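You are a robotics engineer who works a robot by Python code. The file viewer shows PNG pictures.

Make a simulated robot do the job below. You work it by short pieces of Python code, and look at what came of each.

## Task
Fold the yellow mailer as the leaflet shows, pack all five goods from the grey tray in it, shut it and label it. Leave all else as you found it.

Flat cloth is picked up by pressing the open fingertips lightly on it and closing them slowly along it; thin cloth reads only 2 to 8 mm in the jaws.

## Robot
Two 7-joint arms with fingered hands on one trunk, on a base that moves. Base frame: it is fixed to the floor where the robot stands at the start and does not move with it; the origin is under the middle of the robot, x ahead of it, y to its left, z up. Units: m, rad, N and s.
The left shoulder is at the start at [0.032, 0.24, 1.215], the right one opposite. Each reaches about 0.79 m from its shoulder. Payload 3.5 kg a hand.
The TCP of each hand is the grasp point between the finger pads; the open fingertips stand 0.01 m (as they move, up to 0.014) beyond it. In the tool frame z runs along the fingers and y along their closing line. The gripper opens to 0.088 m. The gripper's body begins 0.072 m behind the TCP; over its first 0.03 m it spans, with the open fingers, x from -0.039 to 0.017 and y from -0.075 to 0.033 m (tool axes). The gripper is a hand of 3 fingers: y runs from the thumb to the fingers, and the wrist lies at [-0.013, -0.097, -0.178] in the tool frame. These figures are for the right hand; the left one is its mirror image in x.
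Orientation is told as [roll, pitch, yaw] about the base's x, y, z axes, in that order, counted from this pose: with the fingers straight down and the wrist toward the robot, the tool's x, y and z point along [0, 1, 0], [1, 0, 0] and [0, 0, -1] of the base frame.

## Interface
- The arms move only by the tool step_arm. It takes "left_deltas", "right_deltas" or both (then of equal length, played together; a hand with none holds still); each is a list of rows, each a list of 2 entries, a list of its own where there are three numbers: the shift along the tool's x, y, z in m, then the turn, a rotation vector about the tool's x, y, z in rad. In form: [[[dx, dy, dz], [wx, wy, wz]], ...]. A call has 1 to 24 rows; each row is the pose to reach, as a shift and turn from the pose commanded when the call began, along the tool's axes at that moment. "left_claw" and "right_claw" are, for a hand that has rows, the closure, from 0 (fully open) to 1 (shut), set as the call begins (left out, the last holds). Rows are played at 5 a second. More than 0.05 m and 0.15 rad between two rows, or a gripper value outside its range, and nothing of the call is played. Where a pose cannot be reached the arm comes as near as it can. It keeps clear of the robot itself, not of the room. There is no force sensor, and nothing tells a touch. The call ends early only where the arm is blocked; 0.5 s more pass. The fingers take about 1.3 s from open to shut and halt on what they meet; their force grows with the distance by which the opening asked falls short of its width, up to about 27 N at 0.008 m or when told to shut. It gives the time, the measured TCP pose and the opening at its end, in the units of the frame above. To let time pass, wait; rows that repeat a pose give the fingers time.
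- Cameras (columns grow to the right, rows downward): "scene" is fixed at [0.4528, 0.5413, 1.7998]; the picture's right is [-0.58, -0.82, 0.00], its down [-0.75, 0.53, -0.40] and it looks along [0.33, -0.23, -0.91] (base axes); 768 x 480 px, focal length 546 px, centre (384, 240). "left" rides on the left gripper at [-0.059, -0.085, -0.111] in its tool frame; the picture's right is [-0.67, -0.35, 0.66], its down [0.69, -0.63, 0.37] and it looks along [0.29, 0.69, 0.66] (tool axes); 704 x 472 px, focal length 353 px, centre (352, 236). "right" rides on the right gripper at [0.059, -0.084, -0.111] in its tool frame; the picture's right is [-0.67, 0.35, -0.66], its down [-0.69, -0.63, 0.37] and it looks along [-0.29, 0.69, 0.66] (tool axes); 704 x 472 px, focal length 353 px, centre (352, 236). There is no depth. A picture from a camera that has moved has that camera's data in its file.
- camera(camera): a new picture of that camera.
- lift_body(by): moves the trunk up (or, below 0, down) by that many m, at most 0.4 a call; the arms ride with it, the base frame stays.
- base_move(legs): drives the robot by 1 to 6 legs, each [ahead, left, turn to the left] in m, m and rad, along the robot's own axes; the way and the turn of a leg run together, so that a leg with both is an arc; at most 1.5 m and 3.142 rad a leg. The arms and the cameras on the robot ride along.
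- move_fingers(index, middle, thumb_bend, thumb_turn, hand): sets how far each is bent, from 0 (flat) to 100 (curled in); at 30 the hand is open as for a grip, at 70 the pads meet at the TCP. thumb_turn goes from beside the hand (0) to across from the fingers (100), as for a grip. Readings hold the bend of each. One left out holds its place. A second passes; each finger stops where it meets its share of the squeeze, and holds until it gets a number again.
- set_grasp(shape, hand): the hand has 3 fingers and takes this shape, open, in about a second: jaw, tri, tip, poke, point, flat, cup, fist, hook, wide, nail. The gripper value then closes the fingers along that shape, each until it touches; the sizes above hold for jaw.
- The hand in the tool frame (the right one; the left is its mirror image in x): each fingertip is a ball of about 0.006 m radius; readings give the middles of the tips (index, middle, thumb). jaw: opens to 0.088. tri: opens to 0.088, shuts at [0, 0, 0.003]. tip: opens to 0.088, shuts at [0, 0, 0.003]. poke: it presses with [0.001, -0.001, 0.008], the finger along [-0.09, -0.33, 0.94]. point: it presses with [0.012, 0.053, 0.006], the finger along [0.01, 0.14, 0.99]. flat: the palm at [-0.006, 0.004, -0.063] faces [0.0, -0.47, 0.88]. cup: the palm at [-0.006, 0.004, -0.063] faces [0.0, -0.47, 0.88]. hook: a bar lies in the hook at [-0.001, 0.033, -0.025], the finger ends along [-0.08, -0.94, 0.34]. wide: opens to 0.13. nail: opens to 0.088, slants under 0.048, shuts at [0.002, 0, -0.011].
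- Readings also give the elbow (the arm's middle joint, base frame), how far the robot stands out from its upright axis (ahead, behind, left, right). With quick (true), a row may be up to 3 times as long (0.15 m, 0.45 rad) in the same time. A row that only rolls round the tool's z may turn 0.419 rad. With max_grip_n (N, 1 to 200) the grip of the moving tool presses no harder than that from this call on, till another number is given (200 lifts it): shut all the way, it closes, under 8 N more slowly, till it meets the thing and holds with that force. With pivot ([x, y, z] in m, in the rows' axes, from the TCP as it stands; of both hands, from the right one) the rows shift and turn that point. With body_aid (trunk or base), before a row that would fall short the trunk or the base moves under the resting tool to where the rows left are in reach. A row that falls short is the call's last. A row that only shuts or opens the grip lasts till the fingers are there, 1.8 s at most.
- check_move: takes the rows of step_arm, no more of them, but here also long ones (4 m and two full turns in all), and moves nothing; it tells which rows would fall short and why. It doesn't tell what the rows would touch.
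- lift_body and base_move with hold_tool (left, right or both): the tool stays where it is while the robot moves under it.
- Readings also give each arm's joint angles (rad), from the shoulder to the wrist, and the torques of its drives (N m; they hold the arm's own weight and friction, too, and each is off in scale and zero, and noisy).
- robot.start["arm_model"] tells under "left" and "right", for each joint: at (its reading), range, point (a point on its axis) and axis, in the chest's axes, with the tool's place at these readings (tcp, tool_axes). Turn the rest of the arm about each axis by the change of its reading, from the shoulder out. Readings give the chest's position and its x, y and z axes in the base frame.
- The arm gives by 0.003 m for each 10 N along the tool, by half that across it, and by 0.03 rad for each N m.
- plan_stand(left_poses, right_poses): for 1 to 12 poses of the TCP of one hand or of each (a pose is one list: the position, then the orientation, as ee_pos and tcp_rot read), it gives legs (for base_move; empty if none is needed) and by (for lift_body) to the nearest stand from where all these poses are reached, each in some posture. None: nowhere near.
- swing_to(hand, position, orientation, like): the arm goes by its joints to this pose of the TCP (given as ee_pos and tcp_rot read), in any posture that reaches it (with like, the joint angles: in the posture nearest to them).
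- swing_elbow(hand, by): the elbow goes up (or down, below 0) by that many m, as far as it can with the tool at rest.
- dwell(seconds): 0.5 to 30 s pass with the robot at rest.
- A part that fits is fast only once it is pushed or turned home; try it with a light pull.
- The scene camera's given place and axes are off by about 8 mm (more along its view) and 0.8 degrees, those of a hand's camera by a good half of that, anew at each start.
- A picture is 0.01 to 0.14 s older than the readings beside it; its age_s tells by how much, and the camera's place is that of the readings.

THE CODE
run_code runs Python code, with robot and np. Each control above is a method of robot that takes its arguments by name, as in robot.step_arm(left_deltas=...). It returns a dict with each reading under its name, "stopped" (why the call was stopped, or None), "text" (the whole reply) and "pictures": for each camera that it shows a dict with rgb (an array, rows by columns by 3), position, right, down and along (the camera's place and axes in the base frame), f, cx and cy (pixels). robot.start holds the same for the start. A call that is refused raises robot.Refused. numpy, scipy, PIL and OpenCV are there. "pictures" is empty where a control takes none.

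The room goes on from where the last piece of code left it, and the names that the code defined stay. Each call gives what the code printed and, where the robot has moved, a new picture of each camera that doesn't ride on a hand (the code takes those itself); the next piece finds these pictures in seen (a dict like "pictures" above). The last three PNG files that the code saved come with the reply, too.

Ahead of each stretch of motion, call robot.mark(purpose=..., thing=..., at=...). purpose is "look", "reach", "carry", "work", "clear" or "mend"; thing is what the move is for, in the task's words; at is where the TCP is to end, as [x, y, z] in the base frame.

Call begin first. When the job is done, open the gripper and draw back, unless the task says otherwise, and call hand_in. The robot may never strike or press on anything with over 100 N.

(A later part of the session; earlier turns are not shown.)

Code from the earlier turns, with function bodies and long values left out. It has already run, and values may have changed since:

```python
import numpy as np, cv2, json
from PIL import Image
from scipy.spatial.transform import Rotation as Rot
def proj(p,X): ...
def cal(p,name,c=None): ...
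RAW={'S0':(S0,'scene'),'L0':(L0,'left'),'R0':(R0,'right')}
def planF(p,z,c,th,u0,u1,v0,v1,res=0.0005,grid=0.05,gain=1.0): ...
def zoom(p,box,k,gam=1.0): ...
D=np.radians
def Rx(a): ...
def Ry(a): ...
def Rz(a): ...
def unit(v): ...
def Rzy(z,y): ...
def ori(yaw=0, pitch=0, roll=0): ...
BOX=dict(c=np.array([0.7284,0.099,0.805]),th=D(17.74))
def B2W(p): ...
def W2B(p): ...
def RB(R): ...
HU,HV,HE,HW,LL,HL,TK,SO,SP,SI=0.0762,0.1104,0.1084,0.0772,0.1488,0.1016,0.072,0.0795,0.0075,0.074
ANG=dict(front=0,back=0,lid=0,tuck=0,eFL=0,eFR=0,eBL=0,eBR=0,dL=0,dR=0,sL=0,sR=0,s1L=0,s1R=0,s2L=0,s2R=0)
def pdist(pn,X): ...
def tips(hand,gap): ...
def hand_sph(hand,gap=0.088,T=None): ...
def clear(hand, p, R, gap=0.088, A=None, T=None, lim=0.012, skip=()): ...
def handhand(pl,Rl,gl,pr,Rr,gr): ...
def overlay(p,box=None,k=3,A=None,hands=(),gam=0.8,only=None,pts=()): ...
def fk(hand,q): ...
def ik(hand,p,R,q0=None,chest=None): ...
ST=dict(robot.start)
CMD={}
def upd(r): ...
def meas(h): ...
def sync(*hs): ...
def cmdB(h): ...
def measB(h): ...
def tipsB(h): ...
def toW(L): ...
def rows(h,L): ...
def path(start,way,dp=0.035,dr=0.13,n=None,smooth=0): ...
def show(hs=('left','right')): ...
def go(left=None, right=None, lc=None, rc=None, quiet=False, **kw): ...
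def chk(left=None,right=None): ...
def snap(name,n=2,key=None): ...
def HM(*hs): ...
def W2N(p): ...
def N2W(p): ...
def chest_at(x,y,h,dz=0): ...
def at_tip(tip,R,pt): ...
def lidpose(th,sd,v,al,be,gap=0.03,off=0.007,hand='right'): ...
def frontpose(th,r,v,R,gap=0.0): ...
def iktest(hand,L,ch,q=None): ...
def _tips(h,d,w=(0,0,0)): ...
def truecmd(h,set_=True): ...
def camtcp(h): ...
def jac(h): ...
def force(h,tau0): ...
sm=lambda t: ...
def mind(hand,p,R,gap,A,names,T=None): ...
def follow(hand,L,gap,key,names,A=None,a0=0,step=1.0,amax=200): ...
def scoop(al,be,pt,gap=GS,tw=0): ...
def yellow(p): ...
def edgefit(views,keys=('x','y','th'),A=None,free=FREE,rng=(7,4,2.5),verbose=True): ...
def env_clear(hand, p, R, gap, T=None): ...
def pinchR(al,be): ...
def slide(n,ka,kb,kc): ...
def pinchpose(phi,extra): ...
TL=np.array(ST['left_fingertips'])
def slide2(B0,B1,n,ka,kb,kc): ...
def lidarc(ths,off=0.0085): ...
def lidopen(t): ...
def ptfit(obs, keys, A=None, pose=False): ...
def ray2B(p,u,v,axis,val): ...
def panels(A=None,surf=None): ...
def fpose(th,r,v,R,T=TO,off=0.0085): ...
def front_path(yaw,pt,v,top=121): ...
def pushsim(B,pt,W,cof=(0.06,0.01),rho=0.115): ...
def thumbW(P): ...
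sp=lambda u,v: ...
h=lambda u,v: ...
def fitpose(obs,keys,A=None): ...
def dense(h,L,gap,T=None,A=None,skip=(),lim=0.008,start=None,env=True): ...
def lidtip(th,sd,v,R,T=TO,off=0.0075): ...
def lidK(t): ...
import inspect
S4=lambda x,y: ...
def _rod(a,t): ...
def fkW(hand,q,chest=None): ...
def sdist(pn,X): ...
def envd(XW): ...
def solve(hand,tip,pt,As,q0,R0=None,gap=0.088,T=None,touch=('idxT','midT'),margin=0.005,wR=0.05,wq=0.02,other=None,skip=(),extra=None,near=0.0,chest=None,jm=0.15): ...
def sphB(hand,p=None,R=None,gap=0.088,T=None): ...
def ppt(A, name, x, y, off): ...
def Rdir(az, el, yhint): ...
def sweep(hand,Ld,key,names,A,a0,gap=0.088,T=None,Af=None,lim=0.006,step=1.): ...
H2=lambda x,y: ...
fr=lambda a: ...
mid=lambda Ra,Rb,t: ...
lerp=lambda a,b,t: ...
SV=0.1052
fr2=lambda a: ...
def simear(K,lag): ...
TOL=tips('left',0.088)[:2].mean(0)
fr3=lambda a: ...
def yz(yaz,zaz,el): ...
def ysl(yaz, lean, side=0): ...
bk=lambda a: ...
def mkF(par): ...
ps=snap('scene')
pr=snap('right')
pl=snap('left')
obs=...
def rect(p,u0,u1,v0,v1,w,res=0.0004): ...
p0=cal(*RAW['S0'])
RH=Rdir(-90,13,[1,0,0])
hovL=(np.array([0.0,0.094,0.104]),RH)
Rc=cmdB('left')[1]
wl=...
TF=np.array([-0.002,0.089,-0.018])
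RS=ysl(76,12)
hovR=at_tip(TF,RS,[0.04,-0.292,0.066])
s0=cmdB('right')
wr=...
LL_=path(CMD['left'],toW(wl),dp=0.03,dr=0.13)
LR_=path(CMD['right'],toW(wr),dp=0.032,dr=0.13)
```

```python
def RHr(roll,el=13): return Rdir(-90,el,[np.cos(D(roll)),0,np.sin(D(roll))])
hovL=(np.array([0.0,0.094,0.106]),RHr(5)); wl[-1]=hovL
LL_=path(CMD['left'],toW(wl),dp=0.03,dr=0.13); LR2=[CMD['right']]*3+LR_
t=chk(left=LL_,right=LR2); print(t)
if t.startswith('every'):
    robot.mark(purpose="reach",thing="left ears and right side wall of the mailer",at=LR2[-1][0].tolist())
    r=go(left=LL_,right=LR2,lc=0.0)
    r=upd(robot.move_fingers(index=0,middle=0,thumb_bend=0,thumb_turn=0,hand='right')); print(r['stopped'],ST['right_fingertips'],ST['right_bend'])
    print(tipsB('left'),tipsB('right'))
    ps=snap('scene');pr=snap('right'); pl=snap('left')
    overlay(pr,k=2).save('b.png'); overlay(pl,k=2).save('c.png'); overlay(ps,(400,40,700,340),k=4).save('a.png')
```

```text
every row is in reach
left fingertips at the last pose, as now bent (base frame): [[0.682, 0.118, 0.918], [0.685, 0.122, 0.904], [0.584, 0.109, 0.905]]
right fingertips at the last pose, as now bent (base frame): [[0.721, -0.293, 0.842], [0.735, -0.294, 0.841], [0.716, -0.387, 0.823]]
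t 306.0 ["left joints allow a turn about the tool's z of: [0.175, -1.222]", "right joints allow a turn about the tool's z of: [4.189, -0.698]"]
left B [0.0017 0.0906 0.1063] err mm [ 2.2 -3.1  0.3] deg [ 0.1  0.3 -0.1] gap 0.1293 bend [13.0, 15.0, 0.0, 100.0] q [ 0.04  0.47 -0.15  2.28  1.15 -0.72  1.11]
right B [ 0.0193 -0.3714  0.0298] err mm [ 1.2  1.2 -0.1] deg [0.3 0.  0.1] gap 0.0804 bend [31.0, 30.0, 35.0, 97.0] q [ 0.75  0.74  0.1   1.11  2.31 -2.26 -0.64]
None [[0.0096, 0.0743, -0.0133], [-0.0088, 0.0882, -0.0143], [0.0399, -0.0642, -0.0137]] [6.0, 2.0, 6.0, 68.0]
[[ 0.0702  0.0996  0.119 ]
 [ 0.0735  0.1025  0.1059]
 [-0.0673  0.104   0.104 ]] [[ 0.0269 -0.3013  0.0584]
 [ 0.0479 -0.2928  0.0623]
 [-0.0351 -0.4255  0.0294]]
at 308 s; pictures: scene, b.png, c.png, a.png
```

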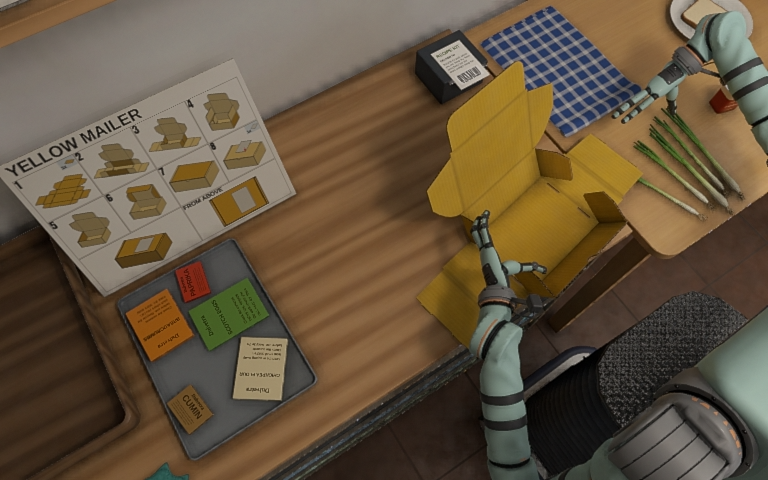

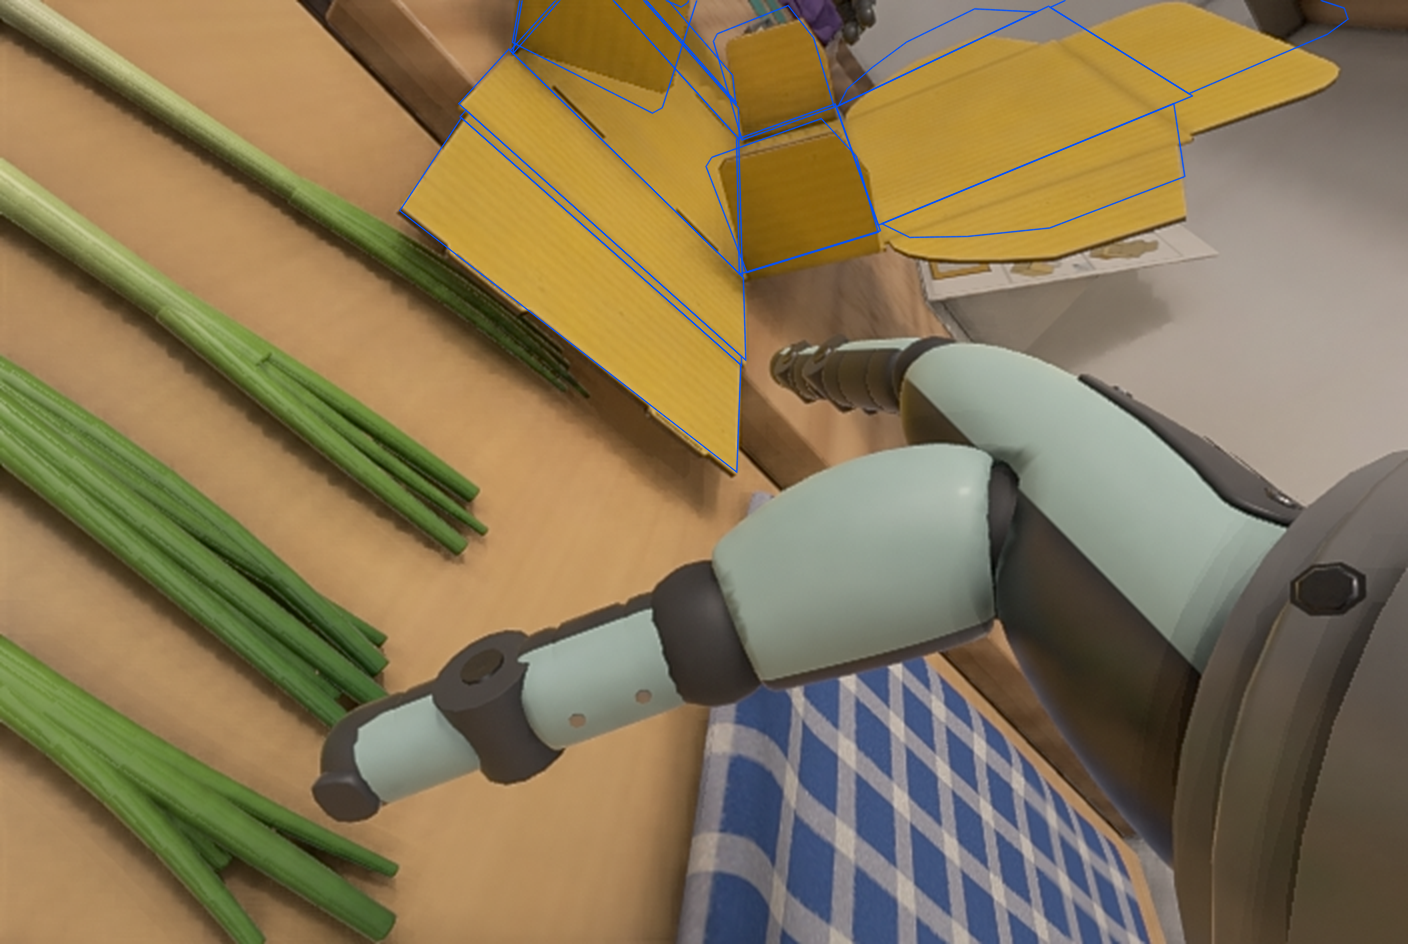

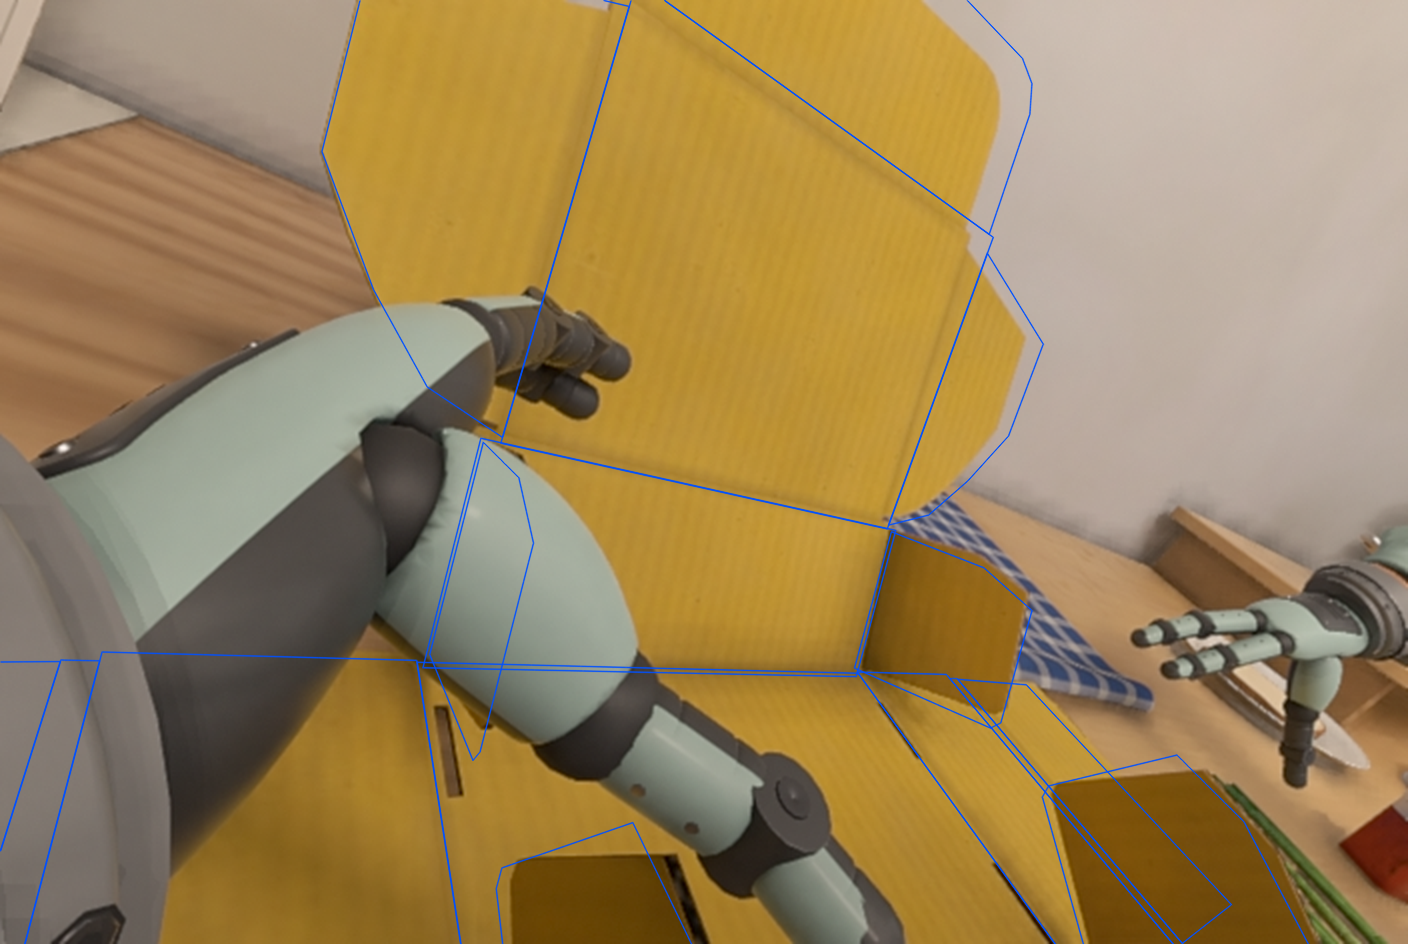

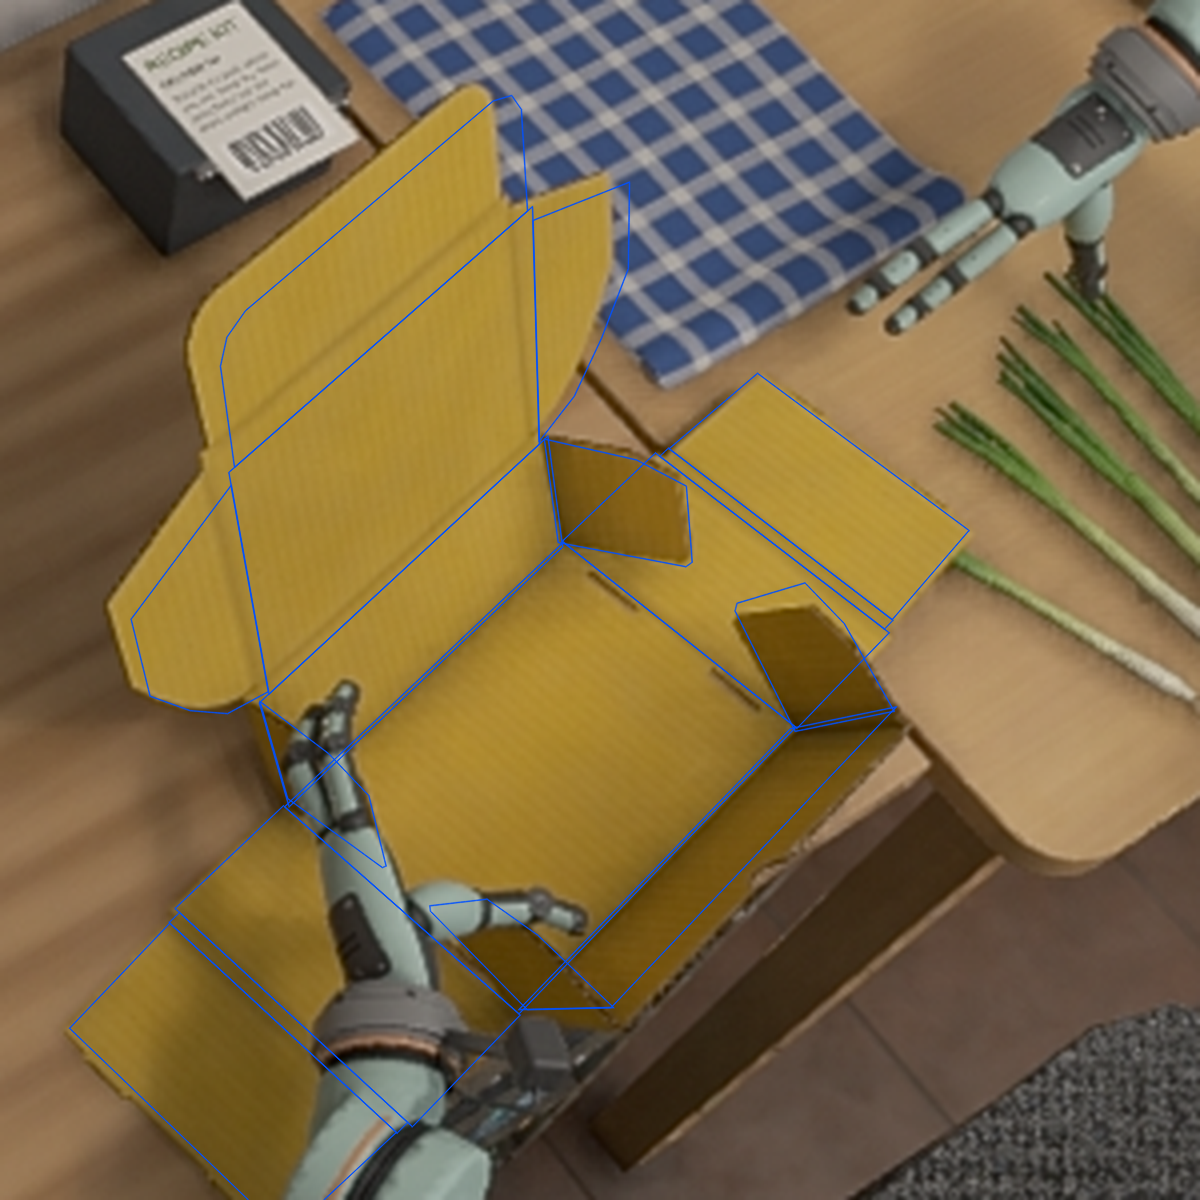

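```python
r=robot.camera(camera='right'); print([k for k in r.keys()][:12])
r=upd(robot.dwell(seconds=0.5)); print(ST['right_fingertips'],ST['right_bend'],tipsB('right'))
ps=snap('scene');pr=snap('right'); pl=snap('left')
obs=[(ps,'base',(.054,-SV),S4(589,573)),(ps,'base',(.026,-SV),S4(636,609)),(ps,'base',(-.026,-SV),S4(712,671)),(ps,'base',(-.054,-SV),S4(759,710)),(ps,'s2R',(SI,.070),S4(758,373)),(ps,'s2R',(SI,-.070),S4(970,530)),(ps,'s2L',(SI,.070),S4(68,1031)),(ps,'sR',(SO,-.077),S4(892,633)),
(pr,'s2R',(SI,.070),H2(737,471)),(pr,'s2R',(SI,-.070),H2(402,211)),(pr,'sR',(SO,-.077),H2(460,105)),(pr,'sR',(SO,.077),H2(746,357)),
(pl,'base',(.054,SV),H2(441,707)),(pl,'base',(.026,SV),H2(455,796)),(pl,'base',(.054,-SV),H2(880,705)),(pl,'base',(.026,-SV),H2(919,757)),
(ps,'dL',(.068,.117),S4(108,607)),(ps,'dR',(.068,.117),S4(608,173)),(pr,'dR',(.068,.117),H2(1184,217)),(pl,'dR',(.068,.065),H2(1006,420)),(ps,'eFR',(.0725,.060),S4(811,607)),(ps,'eFR',(.0725,.008),S4(736,612)),(pl,'eFL',(.0725,.060),H2(668,856)),(pl,'eFL',(.0725,.008),H2(520,857)),(ps,'front',(HW,HE),S4(628,1025)),(ps,'front',(HW,-HE),S4(905,728)),(ps,'eBR',(.0725,.060),S4(687,487)),(pr,'eBL',(.0725,.060),H2(799,20)),(pr,'eBL',(.0725,.008),H2(738,38)),(pr,'eBR',(.0725,.060),H2(833,132))]
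fitpose(obs,['back','lid','eFL','eFR','eBL','eBR','front'])
overlay(pr,k=2).save('b.png'); overlay(pl,k=2).save('c.png'); overlay(ps,(400,40,700,340),k=4).save('a.png')
```

```text
['stopped', 'text', 'taken', 'pictures']
[[0.0094, 0.0795, -0.0187], [-0.0095, 0.089, -0.0162], [0.0609, -0.0599, -0.0243]] [0.0, 0.0, 7.0, 48.0] [[ 0.028  -0.2977  0.0648]
 [ 0.0487 -0.2927  0.0643]
 [-0.055  -0.4187  0.0407]]
{'back': 61.1, 'lid': 4.8, 'eFL': 84.3, 'eFR': 86.0, 'eBL': 98.3, 'eBR': 71.7, 'front': 58.3, 'du': 1.0, 'dv': -0.1, 'dth': -0.3} res [  0.3   0.1  -1.7  -0.8  -0.6  -0.2  -2.   -1.7   0.3   0.2  -0.2   0.5  -0.5  -2.2  -1.2   0.1  -0.4   0.4  -1.   -0.6  -0.4  -0.7  -0.1   1.7
   0.8   2.3   0.7  -0.3  -1.6   1.5  -3.4   0.2  -0.3  -1.3  -0.7  -0.1   0.2  -4.2  -7.8   7.9   0.2  -0.7  -0.3   0.5   0.1   1.3   0.3   1.3
  -2.3  -0.6   0.7  -1.5  -1.4  -5.9   0.   -1.7 -10.6   2.9   0.7  -0.6]
bench frame [0.107  0.1672 0.0018] 11.038635679929932
at 308 s; pictures: scene, b.png, c.png, a.png
```

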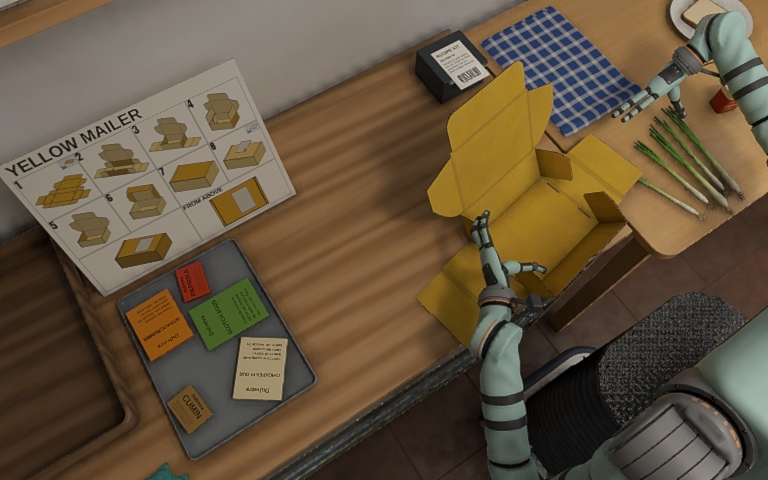

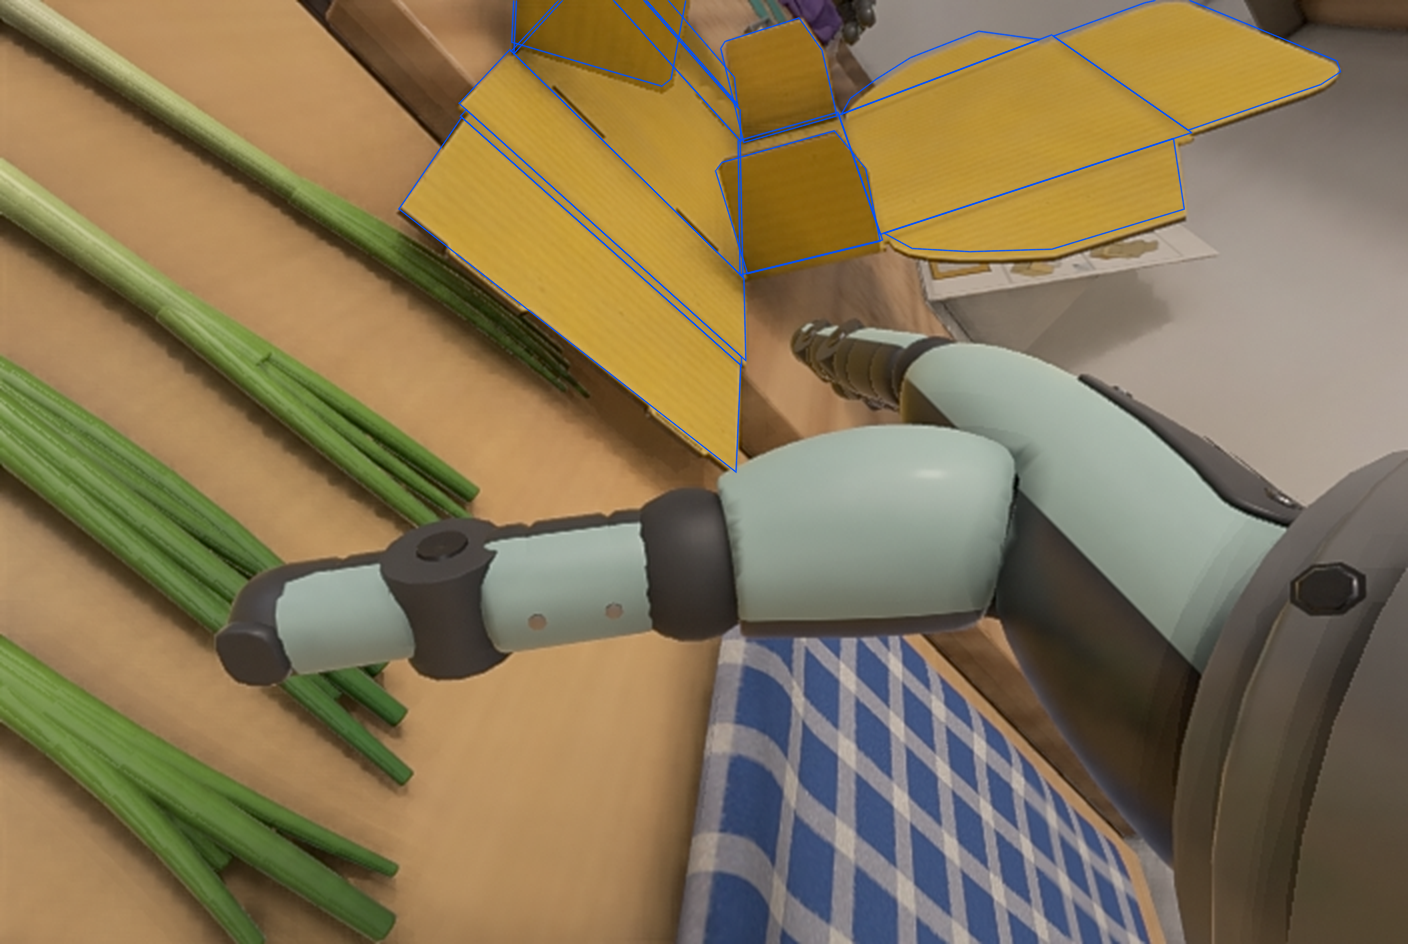

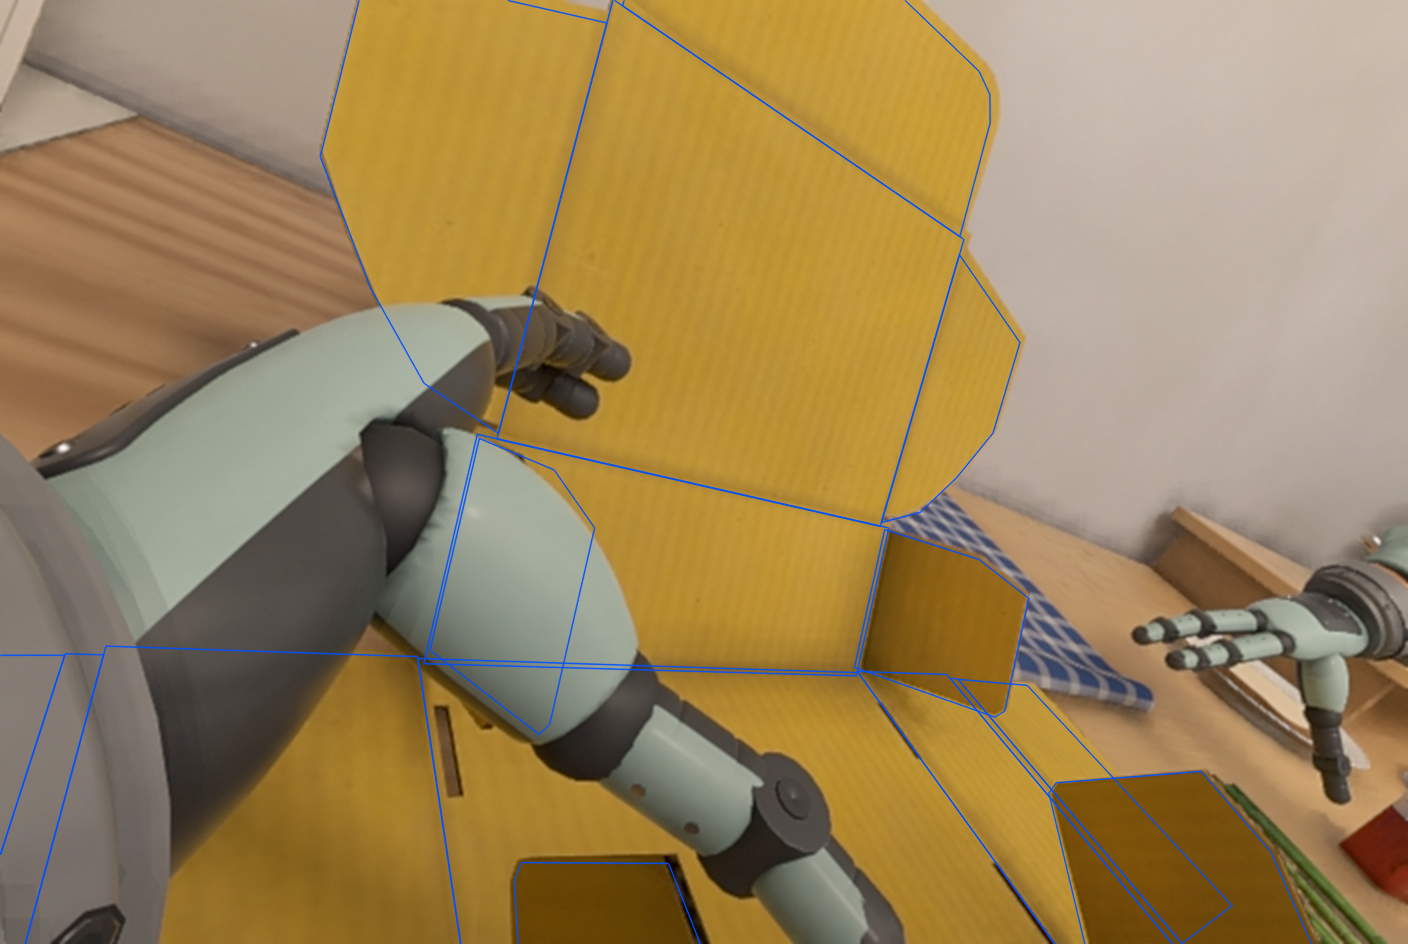

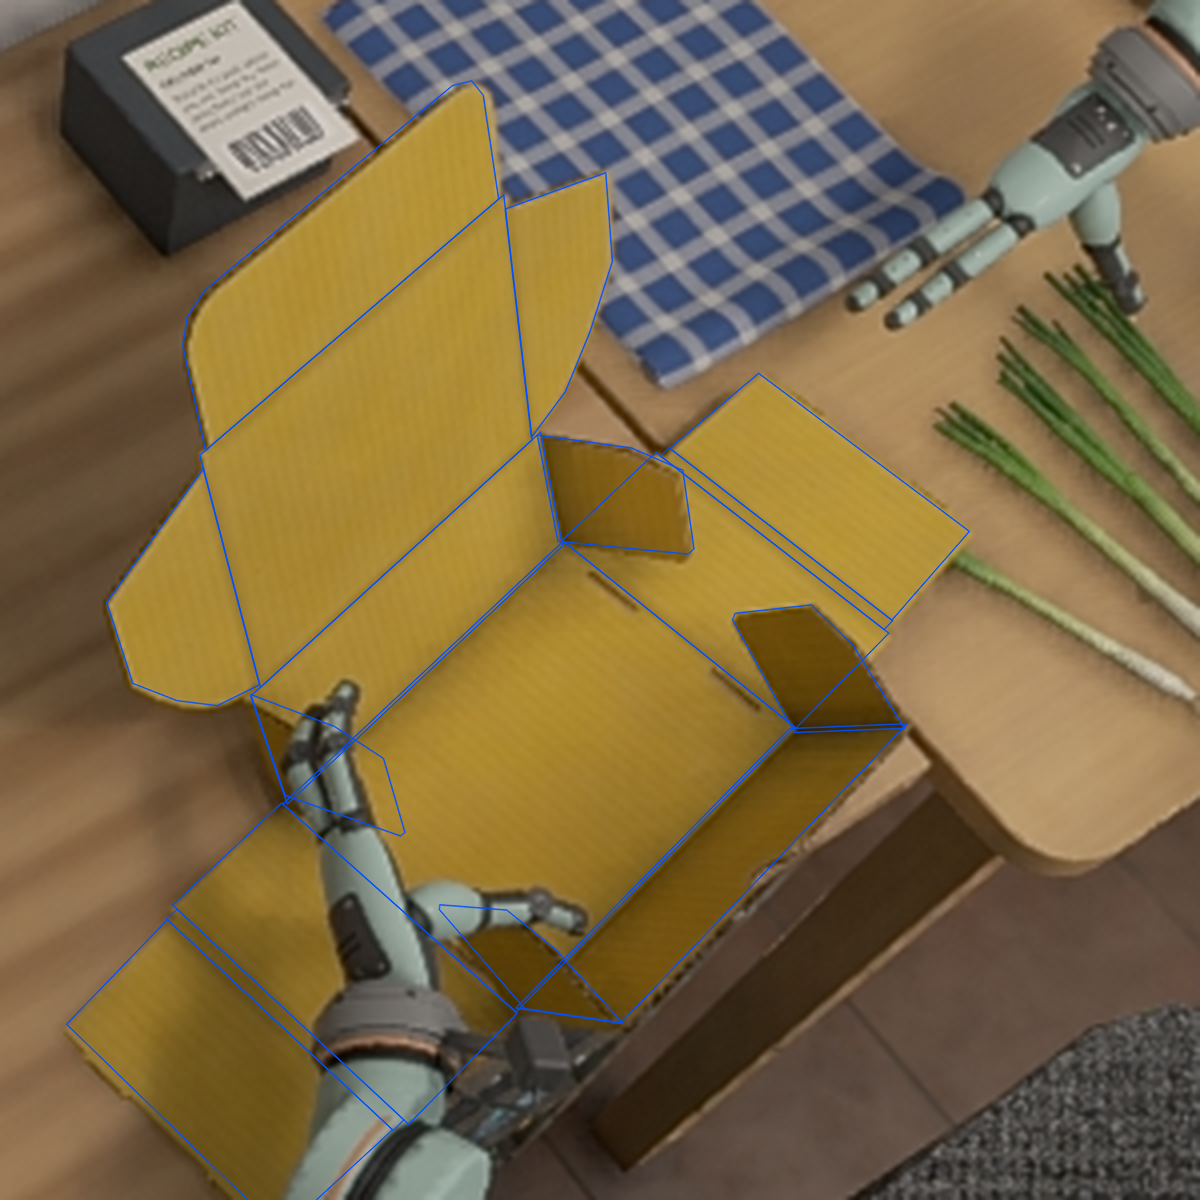

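```python
A1=ptfit([(pl,'eBL',(.069,.004),H2(486,728)),(pr,'eBL',(.0725,.060),H2(799,20)),(pr,'eBL',(.0725,.008),H2(726,40)),(pr,'eBR',(.0725,.060),H2(833,134)),(ps,'eBR',(.0725,.060),S4(687,487)),(pl,'eBR',(.0725,.060),H2(1029,600)),(pr,'dR',(.068,.117),H2(1184,214))],['eBL','eBR','back','lid'])
ANG.update(A1)
def stations(c,s):
    g=0.13*(1-c); T=TL.copy() if c==0 else tips('left',g); C=np.array([-.003,-.011,-.072]); M=np.array([.012,.024,-.066])
    n,P,r=hand_sph('left',g,T); th_=[p for k,p in zip(n,P) if k=='thu']; md=[p for k,p in zip(n,P) if k=='mid']
    return T[2]+unit(th_[0]-T[2])*s,T[1]+unit(md[5]-T[1])*s,T
def two(a,b,A_,B_,el=13,az=-90):
    # pose that puts tool points a,b on the line A_,B_ (middles together), fingers toward az and el below level
    zt=np.array([np.cos(D(az))*np.cos(D(el)),np.sin(D(az))*np.cos(D(el)),-np.sin(D(el))])
    R=Rot.align_vectors([unit(B_-A_),zt],[unit(b-a),[0,0,1.]],weights=[np.inf,1])[0].as_matrix()
    return (A_+B_)/2-R@(a+b)/2,R
def etop(x): return np.interp(x,[0,.048,.0725],[.076,.072,.060])
def earpose(c,s,fw,bw,pf,pb,xf=0.053,xb=0.055,el=13):
    a,b,T=stations(c,s); A=dict(front=fw,back=bw)
    A_=ppt(A,'eFL',xf,etop(xf),0)+[0,0.0012,0.007-pf]; B_=ppt(A,'eBL',xb,etop(xb),0)+[0,0.0012,0.0065-pb]
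    p,R=two(a,b,A_,B_,el); print('c',c,'span',round(np.linalg.norm(b-a),4),'need',round(np.linalg.norm(B_-A_),4),np.round(A_,4),np.round(B_,4),'y',np.round(R[:,1],2),clear('left',p,R,0.13*(1-c),A,T,lim=0.004)); return p,R
P0=earpose(0,0.010,ANG['front'],ANG['back'],0.002,0.002)
P1=earpose(0.30,0.012,74,72,0.003,0.003)
P2=earpose(0.64,0.014,92,85,0.005,0.002)
print(chk(left=path(CMD['left'],toW([P0,P1,P2]),dp=0.01,dr=0.08)))
```

```text
{'eBL': 86.0, 'eBR': 70.8, 'back': 60.7, 'lid': 4.4} res [ 0.1  3.9 -0.4 -3.9 -0.2 -2.6  1.5 -0.5 -1.  -4.8 -0.1 -1.4 -0.  -0. ]
c 0 span 0.1296 need 0.1295 [-0.0677  0.1133  0.0904] [0.0618 0.1118 0.0896] y [ 1.   -0.01  0.08] {'eFL': ('thu', -2), 'eBL': ('mid', -2)}
c 0.3 span 0.0982 need 0.0896 [-0.0445  0.1133  0.0838] [0.0451 0.1118 0.0841] y [ 0.99 -0.04  0.11] {'eFL': ('thu', -4), 'eBL': ('mid', -3)}
c 0.64 span 0.0617 need 0.049 [-0.0209  0.1133  0.0681] [0.0274 0.1118 0.076 ] y [ 0.94 -0.05  0.33] {'eFL': ('thu', -6), 'eBL': ('mid', -3)}
every row is in reach
left fingertips at the last pose, as now bent (base frame): [[0.697, 0.14, 0.906], [0.702, 0.143, 0.894], [0.566, 0.129, 0.856]]
at 308 s; pictures: scene
```

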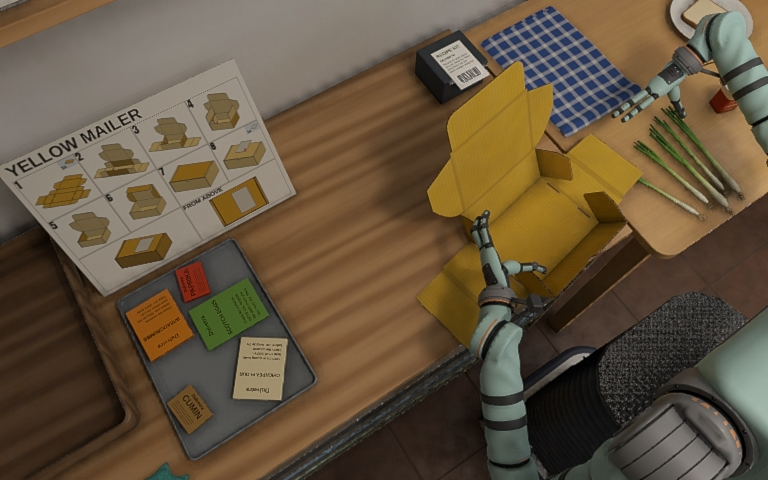

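```python
P1=earpose(0.365,0.012,74,72,0.003,0.003); P2=earpose(0.74,0.014,92,85,0.005,0.002)
L=path(CMD['left'],toW([P0]),n=3)
robot.mark(purpose="reach",thing="left ears of the mailer",at=L[-1][0].tolist())
r=go(left=L)
print(tipsB('left'),ST['left_fingertips'],ST['right_fingertips'],ST['right_bend'])
ps=snap('scene');pr=snap('right'); pl=snap('left')
overlay(pr,(300,0,500,150),k=6).save('b.png'); overlay(pl,k=2).save('c.png'); zoom(ps,(440,190,600,340),7,0.8).save('a.png')
```

```text
c 0.365 span 0.0912 need 0.0896 [-0.0445  0.1133  0.0838] [0.0451 0.1118 0.0841] y [ 0.99 -0.04  0.11] {'eFL': ('thu', -3), 'eBL': ('mid', -3)}
c 0.74 span 0.0514 need 0.049 [-0.0209  0.1133  0.0681] [0.0274 0.1118 0.076 ] y [ 0.93 -0.04  0.36] {'eFL': ('thu', -7), 'eBL': ('mid', -2)}
t 309.3 ["left joints allow a turn about the tool's z of: [0.175, -1.396]"]
left B [-0.003   0.0907  0.0909] err mm [ 1.2 -1.5  1. ] deg [-0.1  0.2  0. ] gap 0.1302 bend [13.0, 15.0, 0.0, 100.0] q [ 0.01  0.47 -0.18  2.25  1.16 -0.67  1.05]
[[ 0.0653  0.1009  0.1031]
 [ 0.0685  0.1037  0.09  ]
 [-0.0738  0.1036  0.0912]] [[-0.0047, 0.069, -0.0121], [0.0089, 0.0712, -0.0119], [-0.0025, -0.0706, -0.0133]] [[0.0089, 0.0803, -0.0188], [-0.0095, 0.089, -0.0162], [0.0872, -0.0443, -0.0615]] [0.0, 0.0, 9.0, 14.0]
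at 309 s; pictures: scene, b.png, c.png, a.png
```

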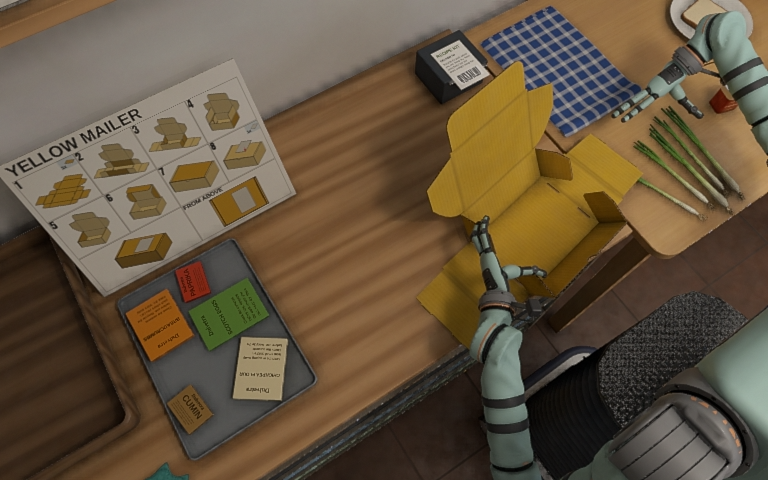

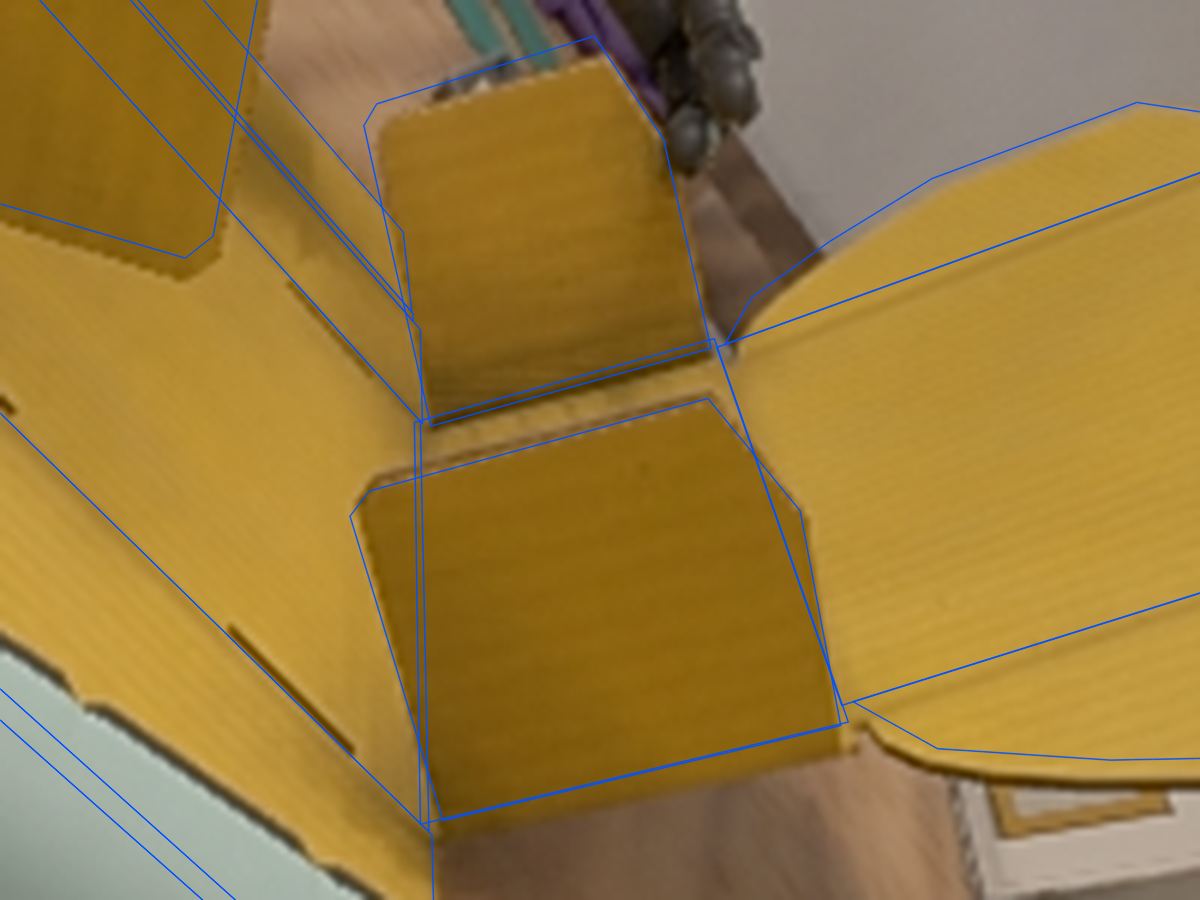

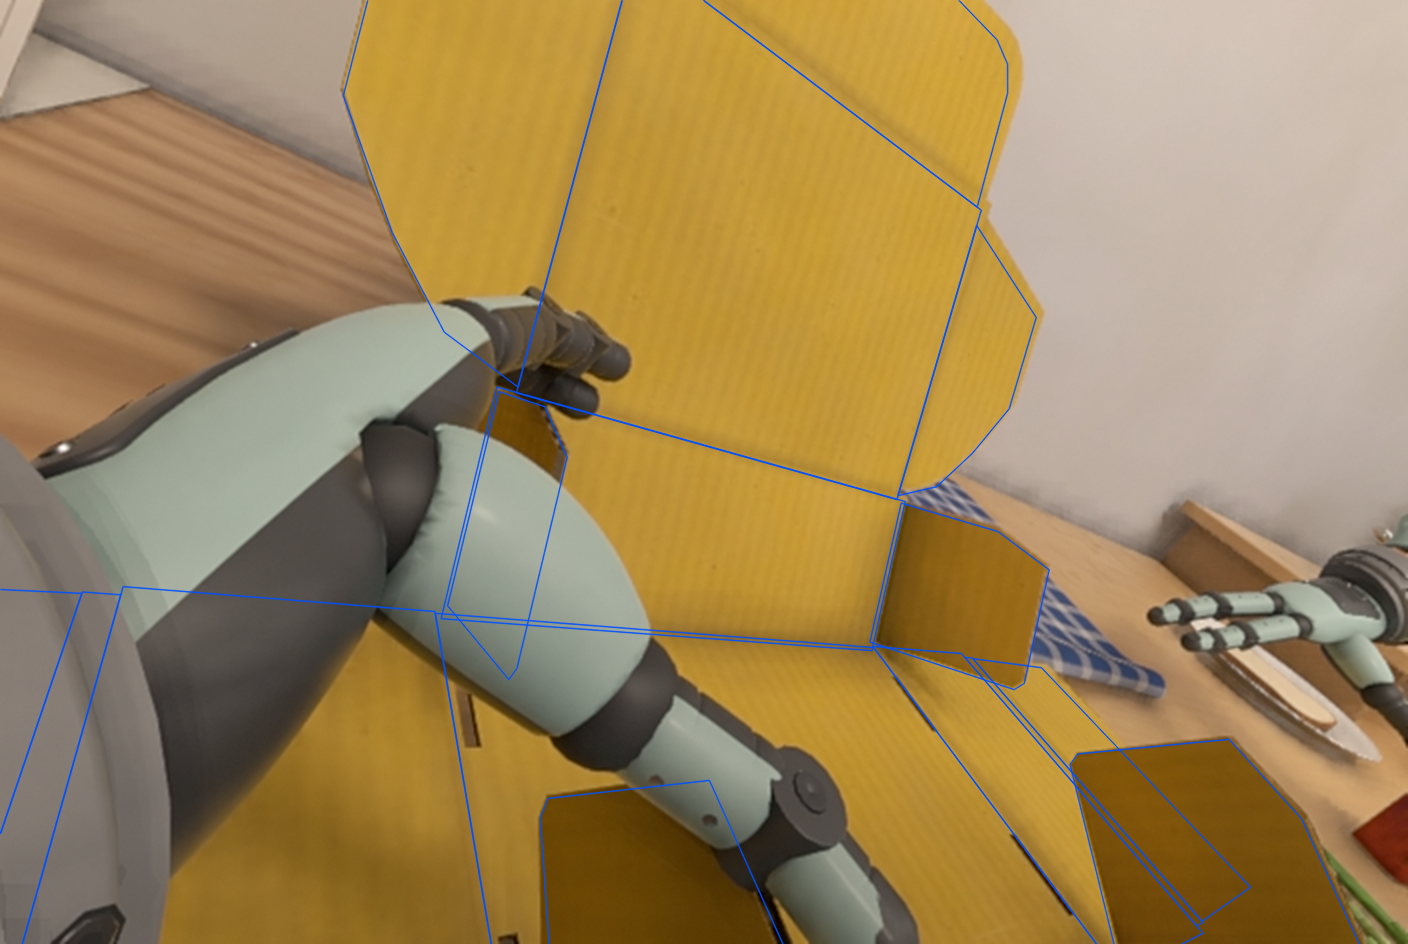

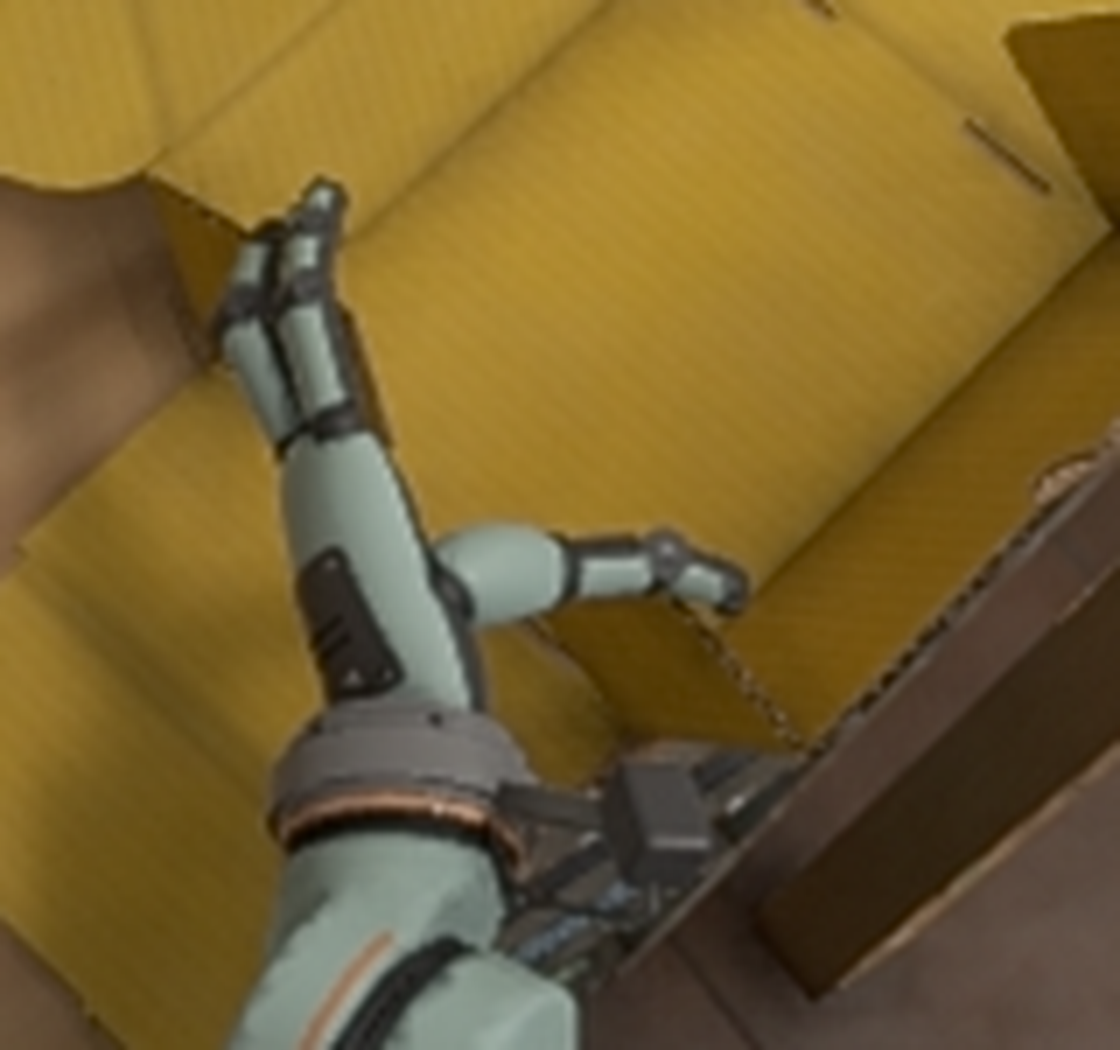

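```python
L=path(CMD['left'],toW([P1]),n=3)
robot.mark(purpose="work",thing="front and back walls of the mailer, by their left ears",at=B2W(P2[0]).tolist())
r=go(left=L,lc=0.365)
print(tipsB('left'),ST['left_fingertips'],ST['right_fingertips'],ST['right_bend'])
ps=snap('scene');pr=snap('right'); pl=snap('left')
A=dict(front=74,back=72)
overlay(pr,(200,0,700,250),k=3,A=A).save('b.png'); overlay(pl,k=2,A=A).save('c.png'); overlay(ps,(400,40,700,340),k=4,A=A).save('a.png')
```

```text
t 310.5 ["left joints allow a turn about the tool's z of: [0.0, -2.443]"]
left B [-0.0017  0.1031  0.0878] err mm [0.4 0.6 1.5] deg [ 0.   0.1 -0.1] gap 0.0881 bend [32.0, 32.0, 36.0, 97.0] q [ 0.02  0.56 -0.19  2.22  1.29 -0.57  0.9 ]
[[ 0.044   0.0973  0.0973]
 [ 0.0468  0.1007  0.0846]
 [-0.0529  0.1033  0.0845]] [[-0.0051, 0.0467, 0.0029], [0.0083, 0.0479, 0.0024], [-0.0028, -0.0512, 0.0013]] [[0.0089, 0.0803, -0.0188], [-0.0095, 0.089, -0.0162], [0.0899, -0.0375, -0.0745]] [0.0, 0.0, 8.0, 0.0]
at 312 s; pictures: scene, b.png, c.png, a.png
```

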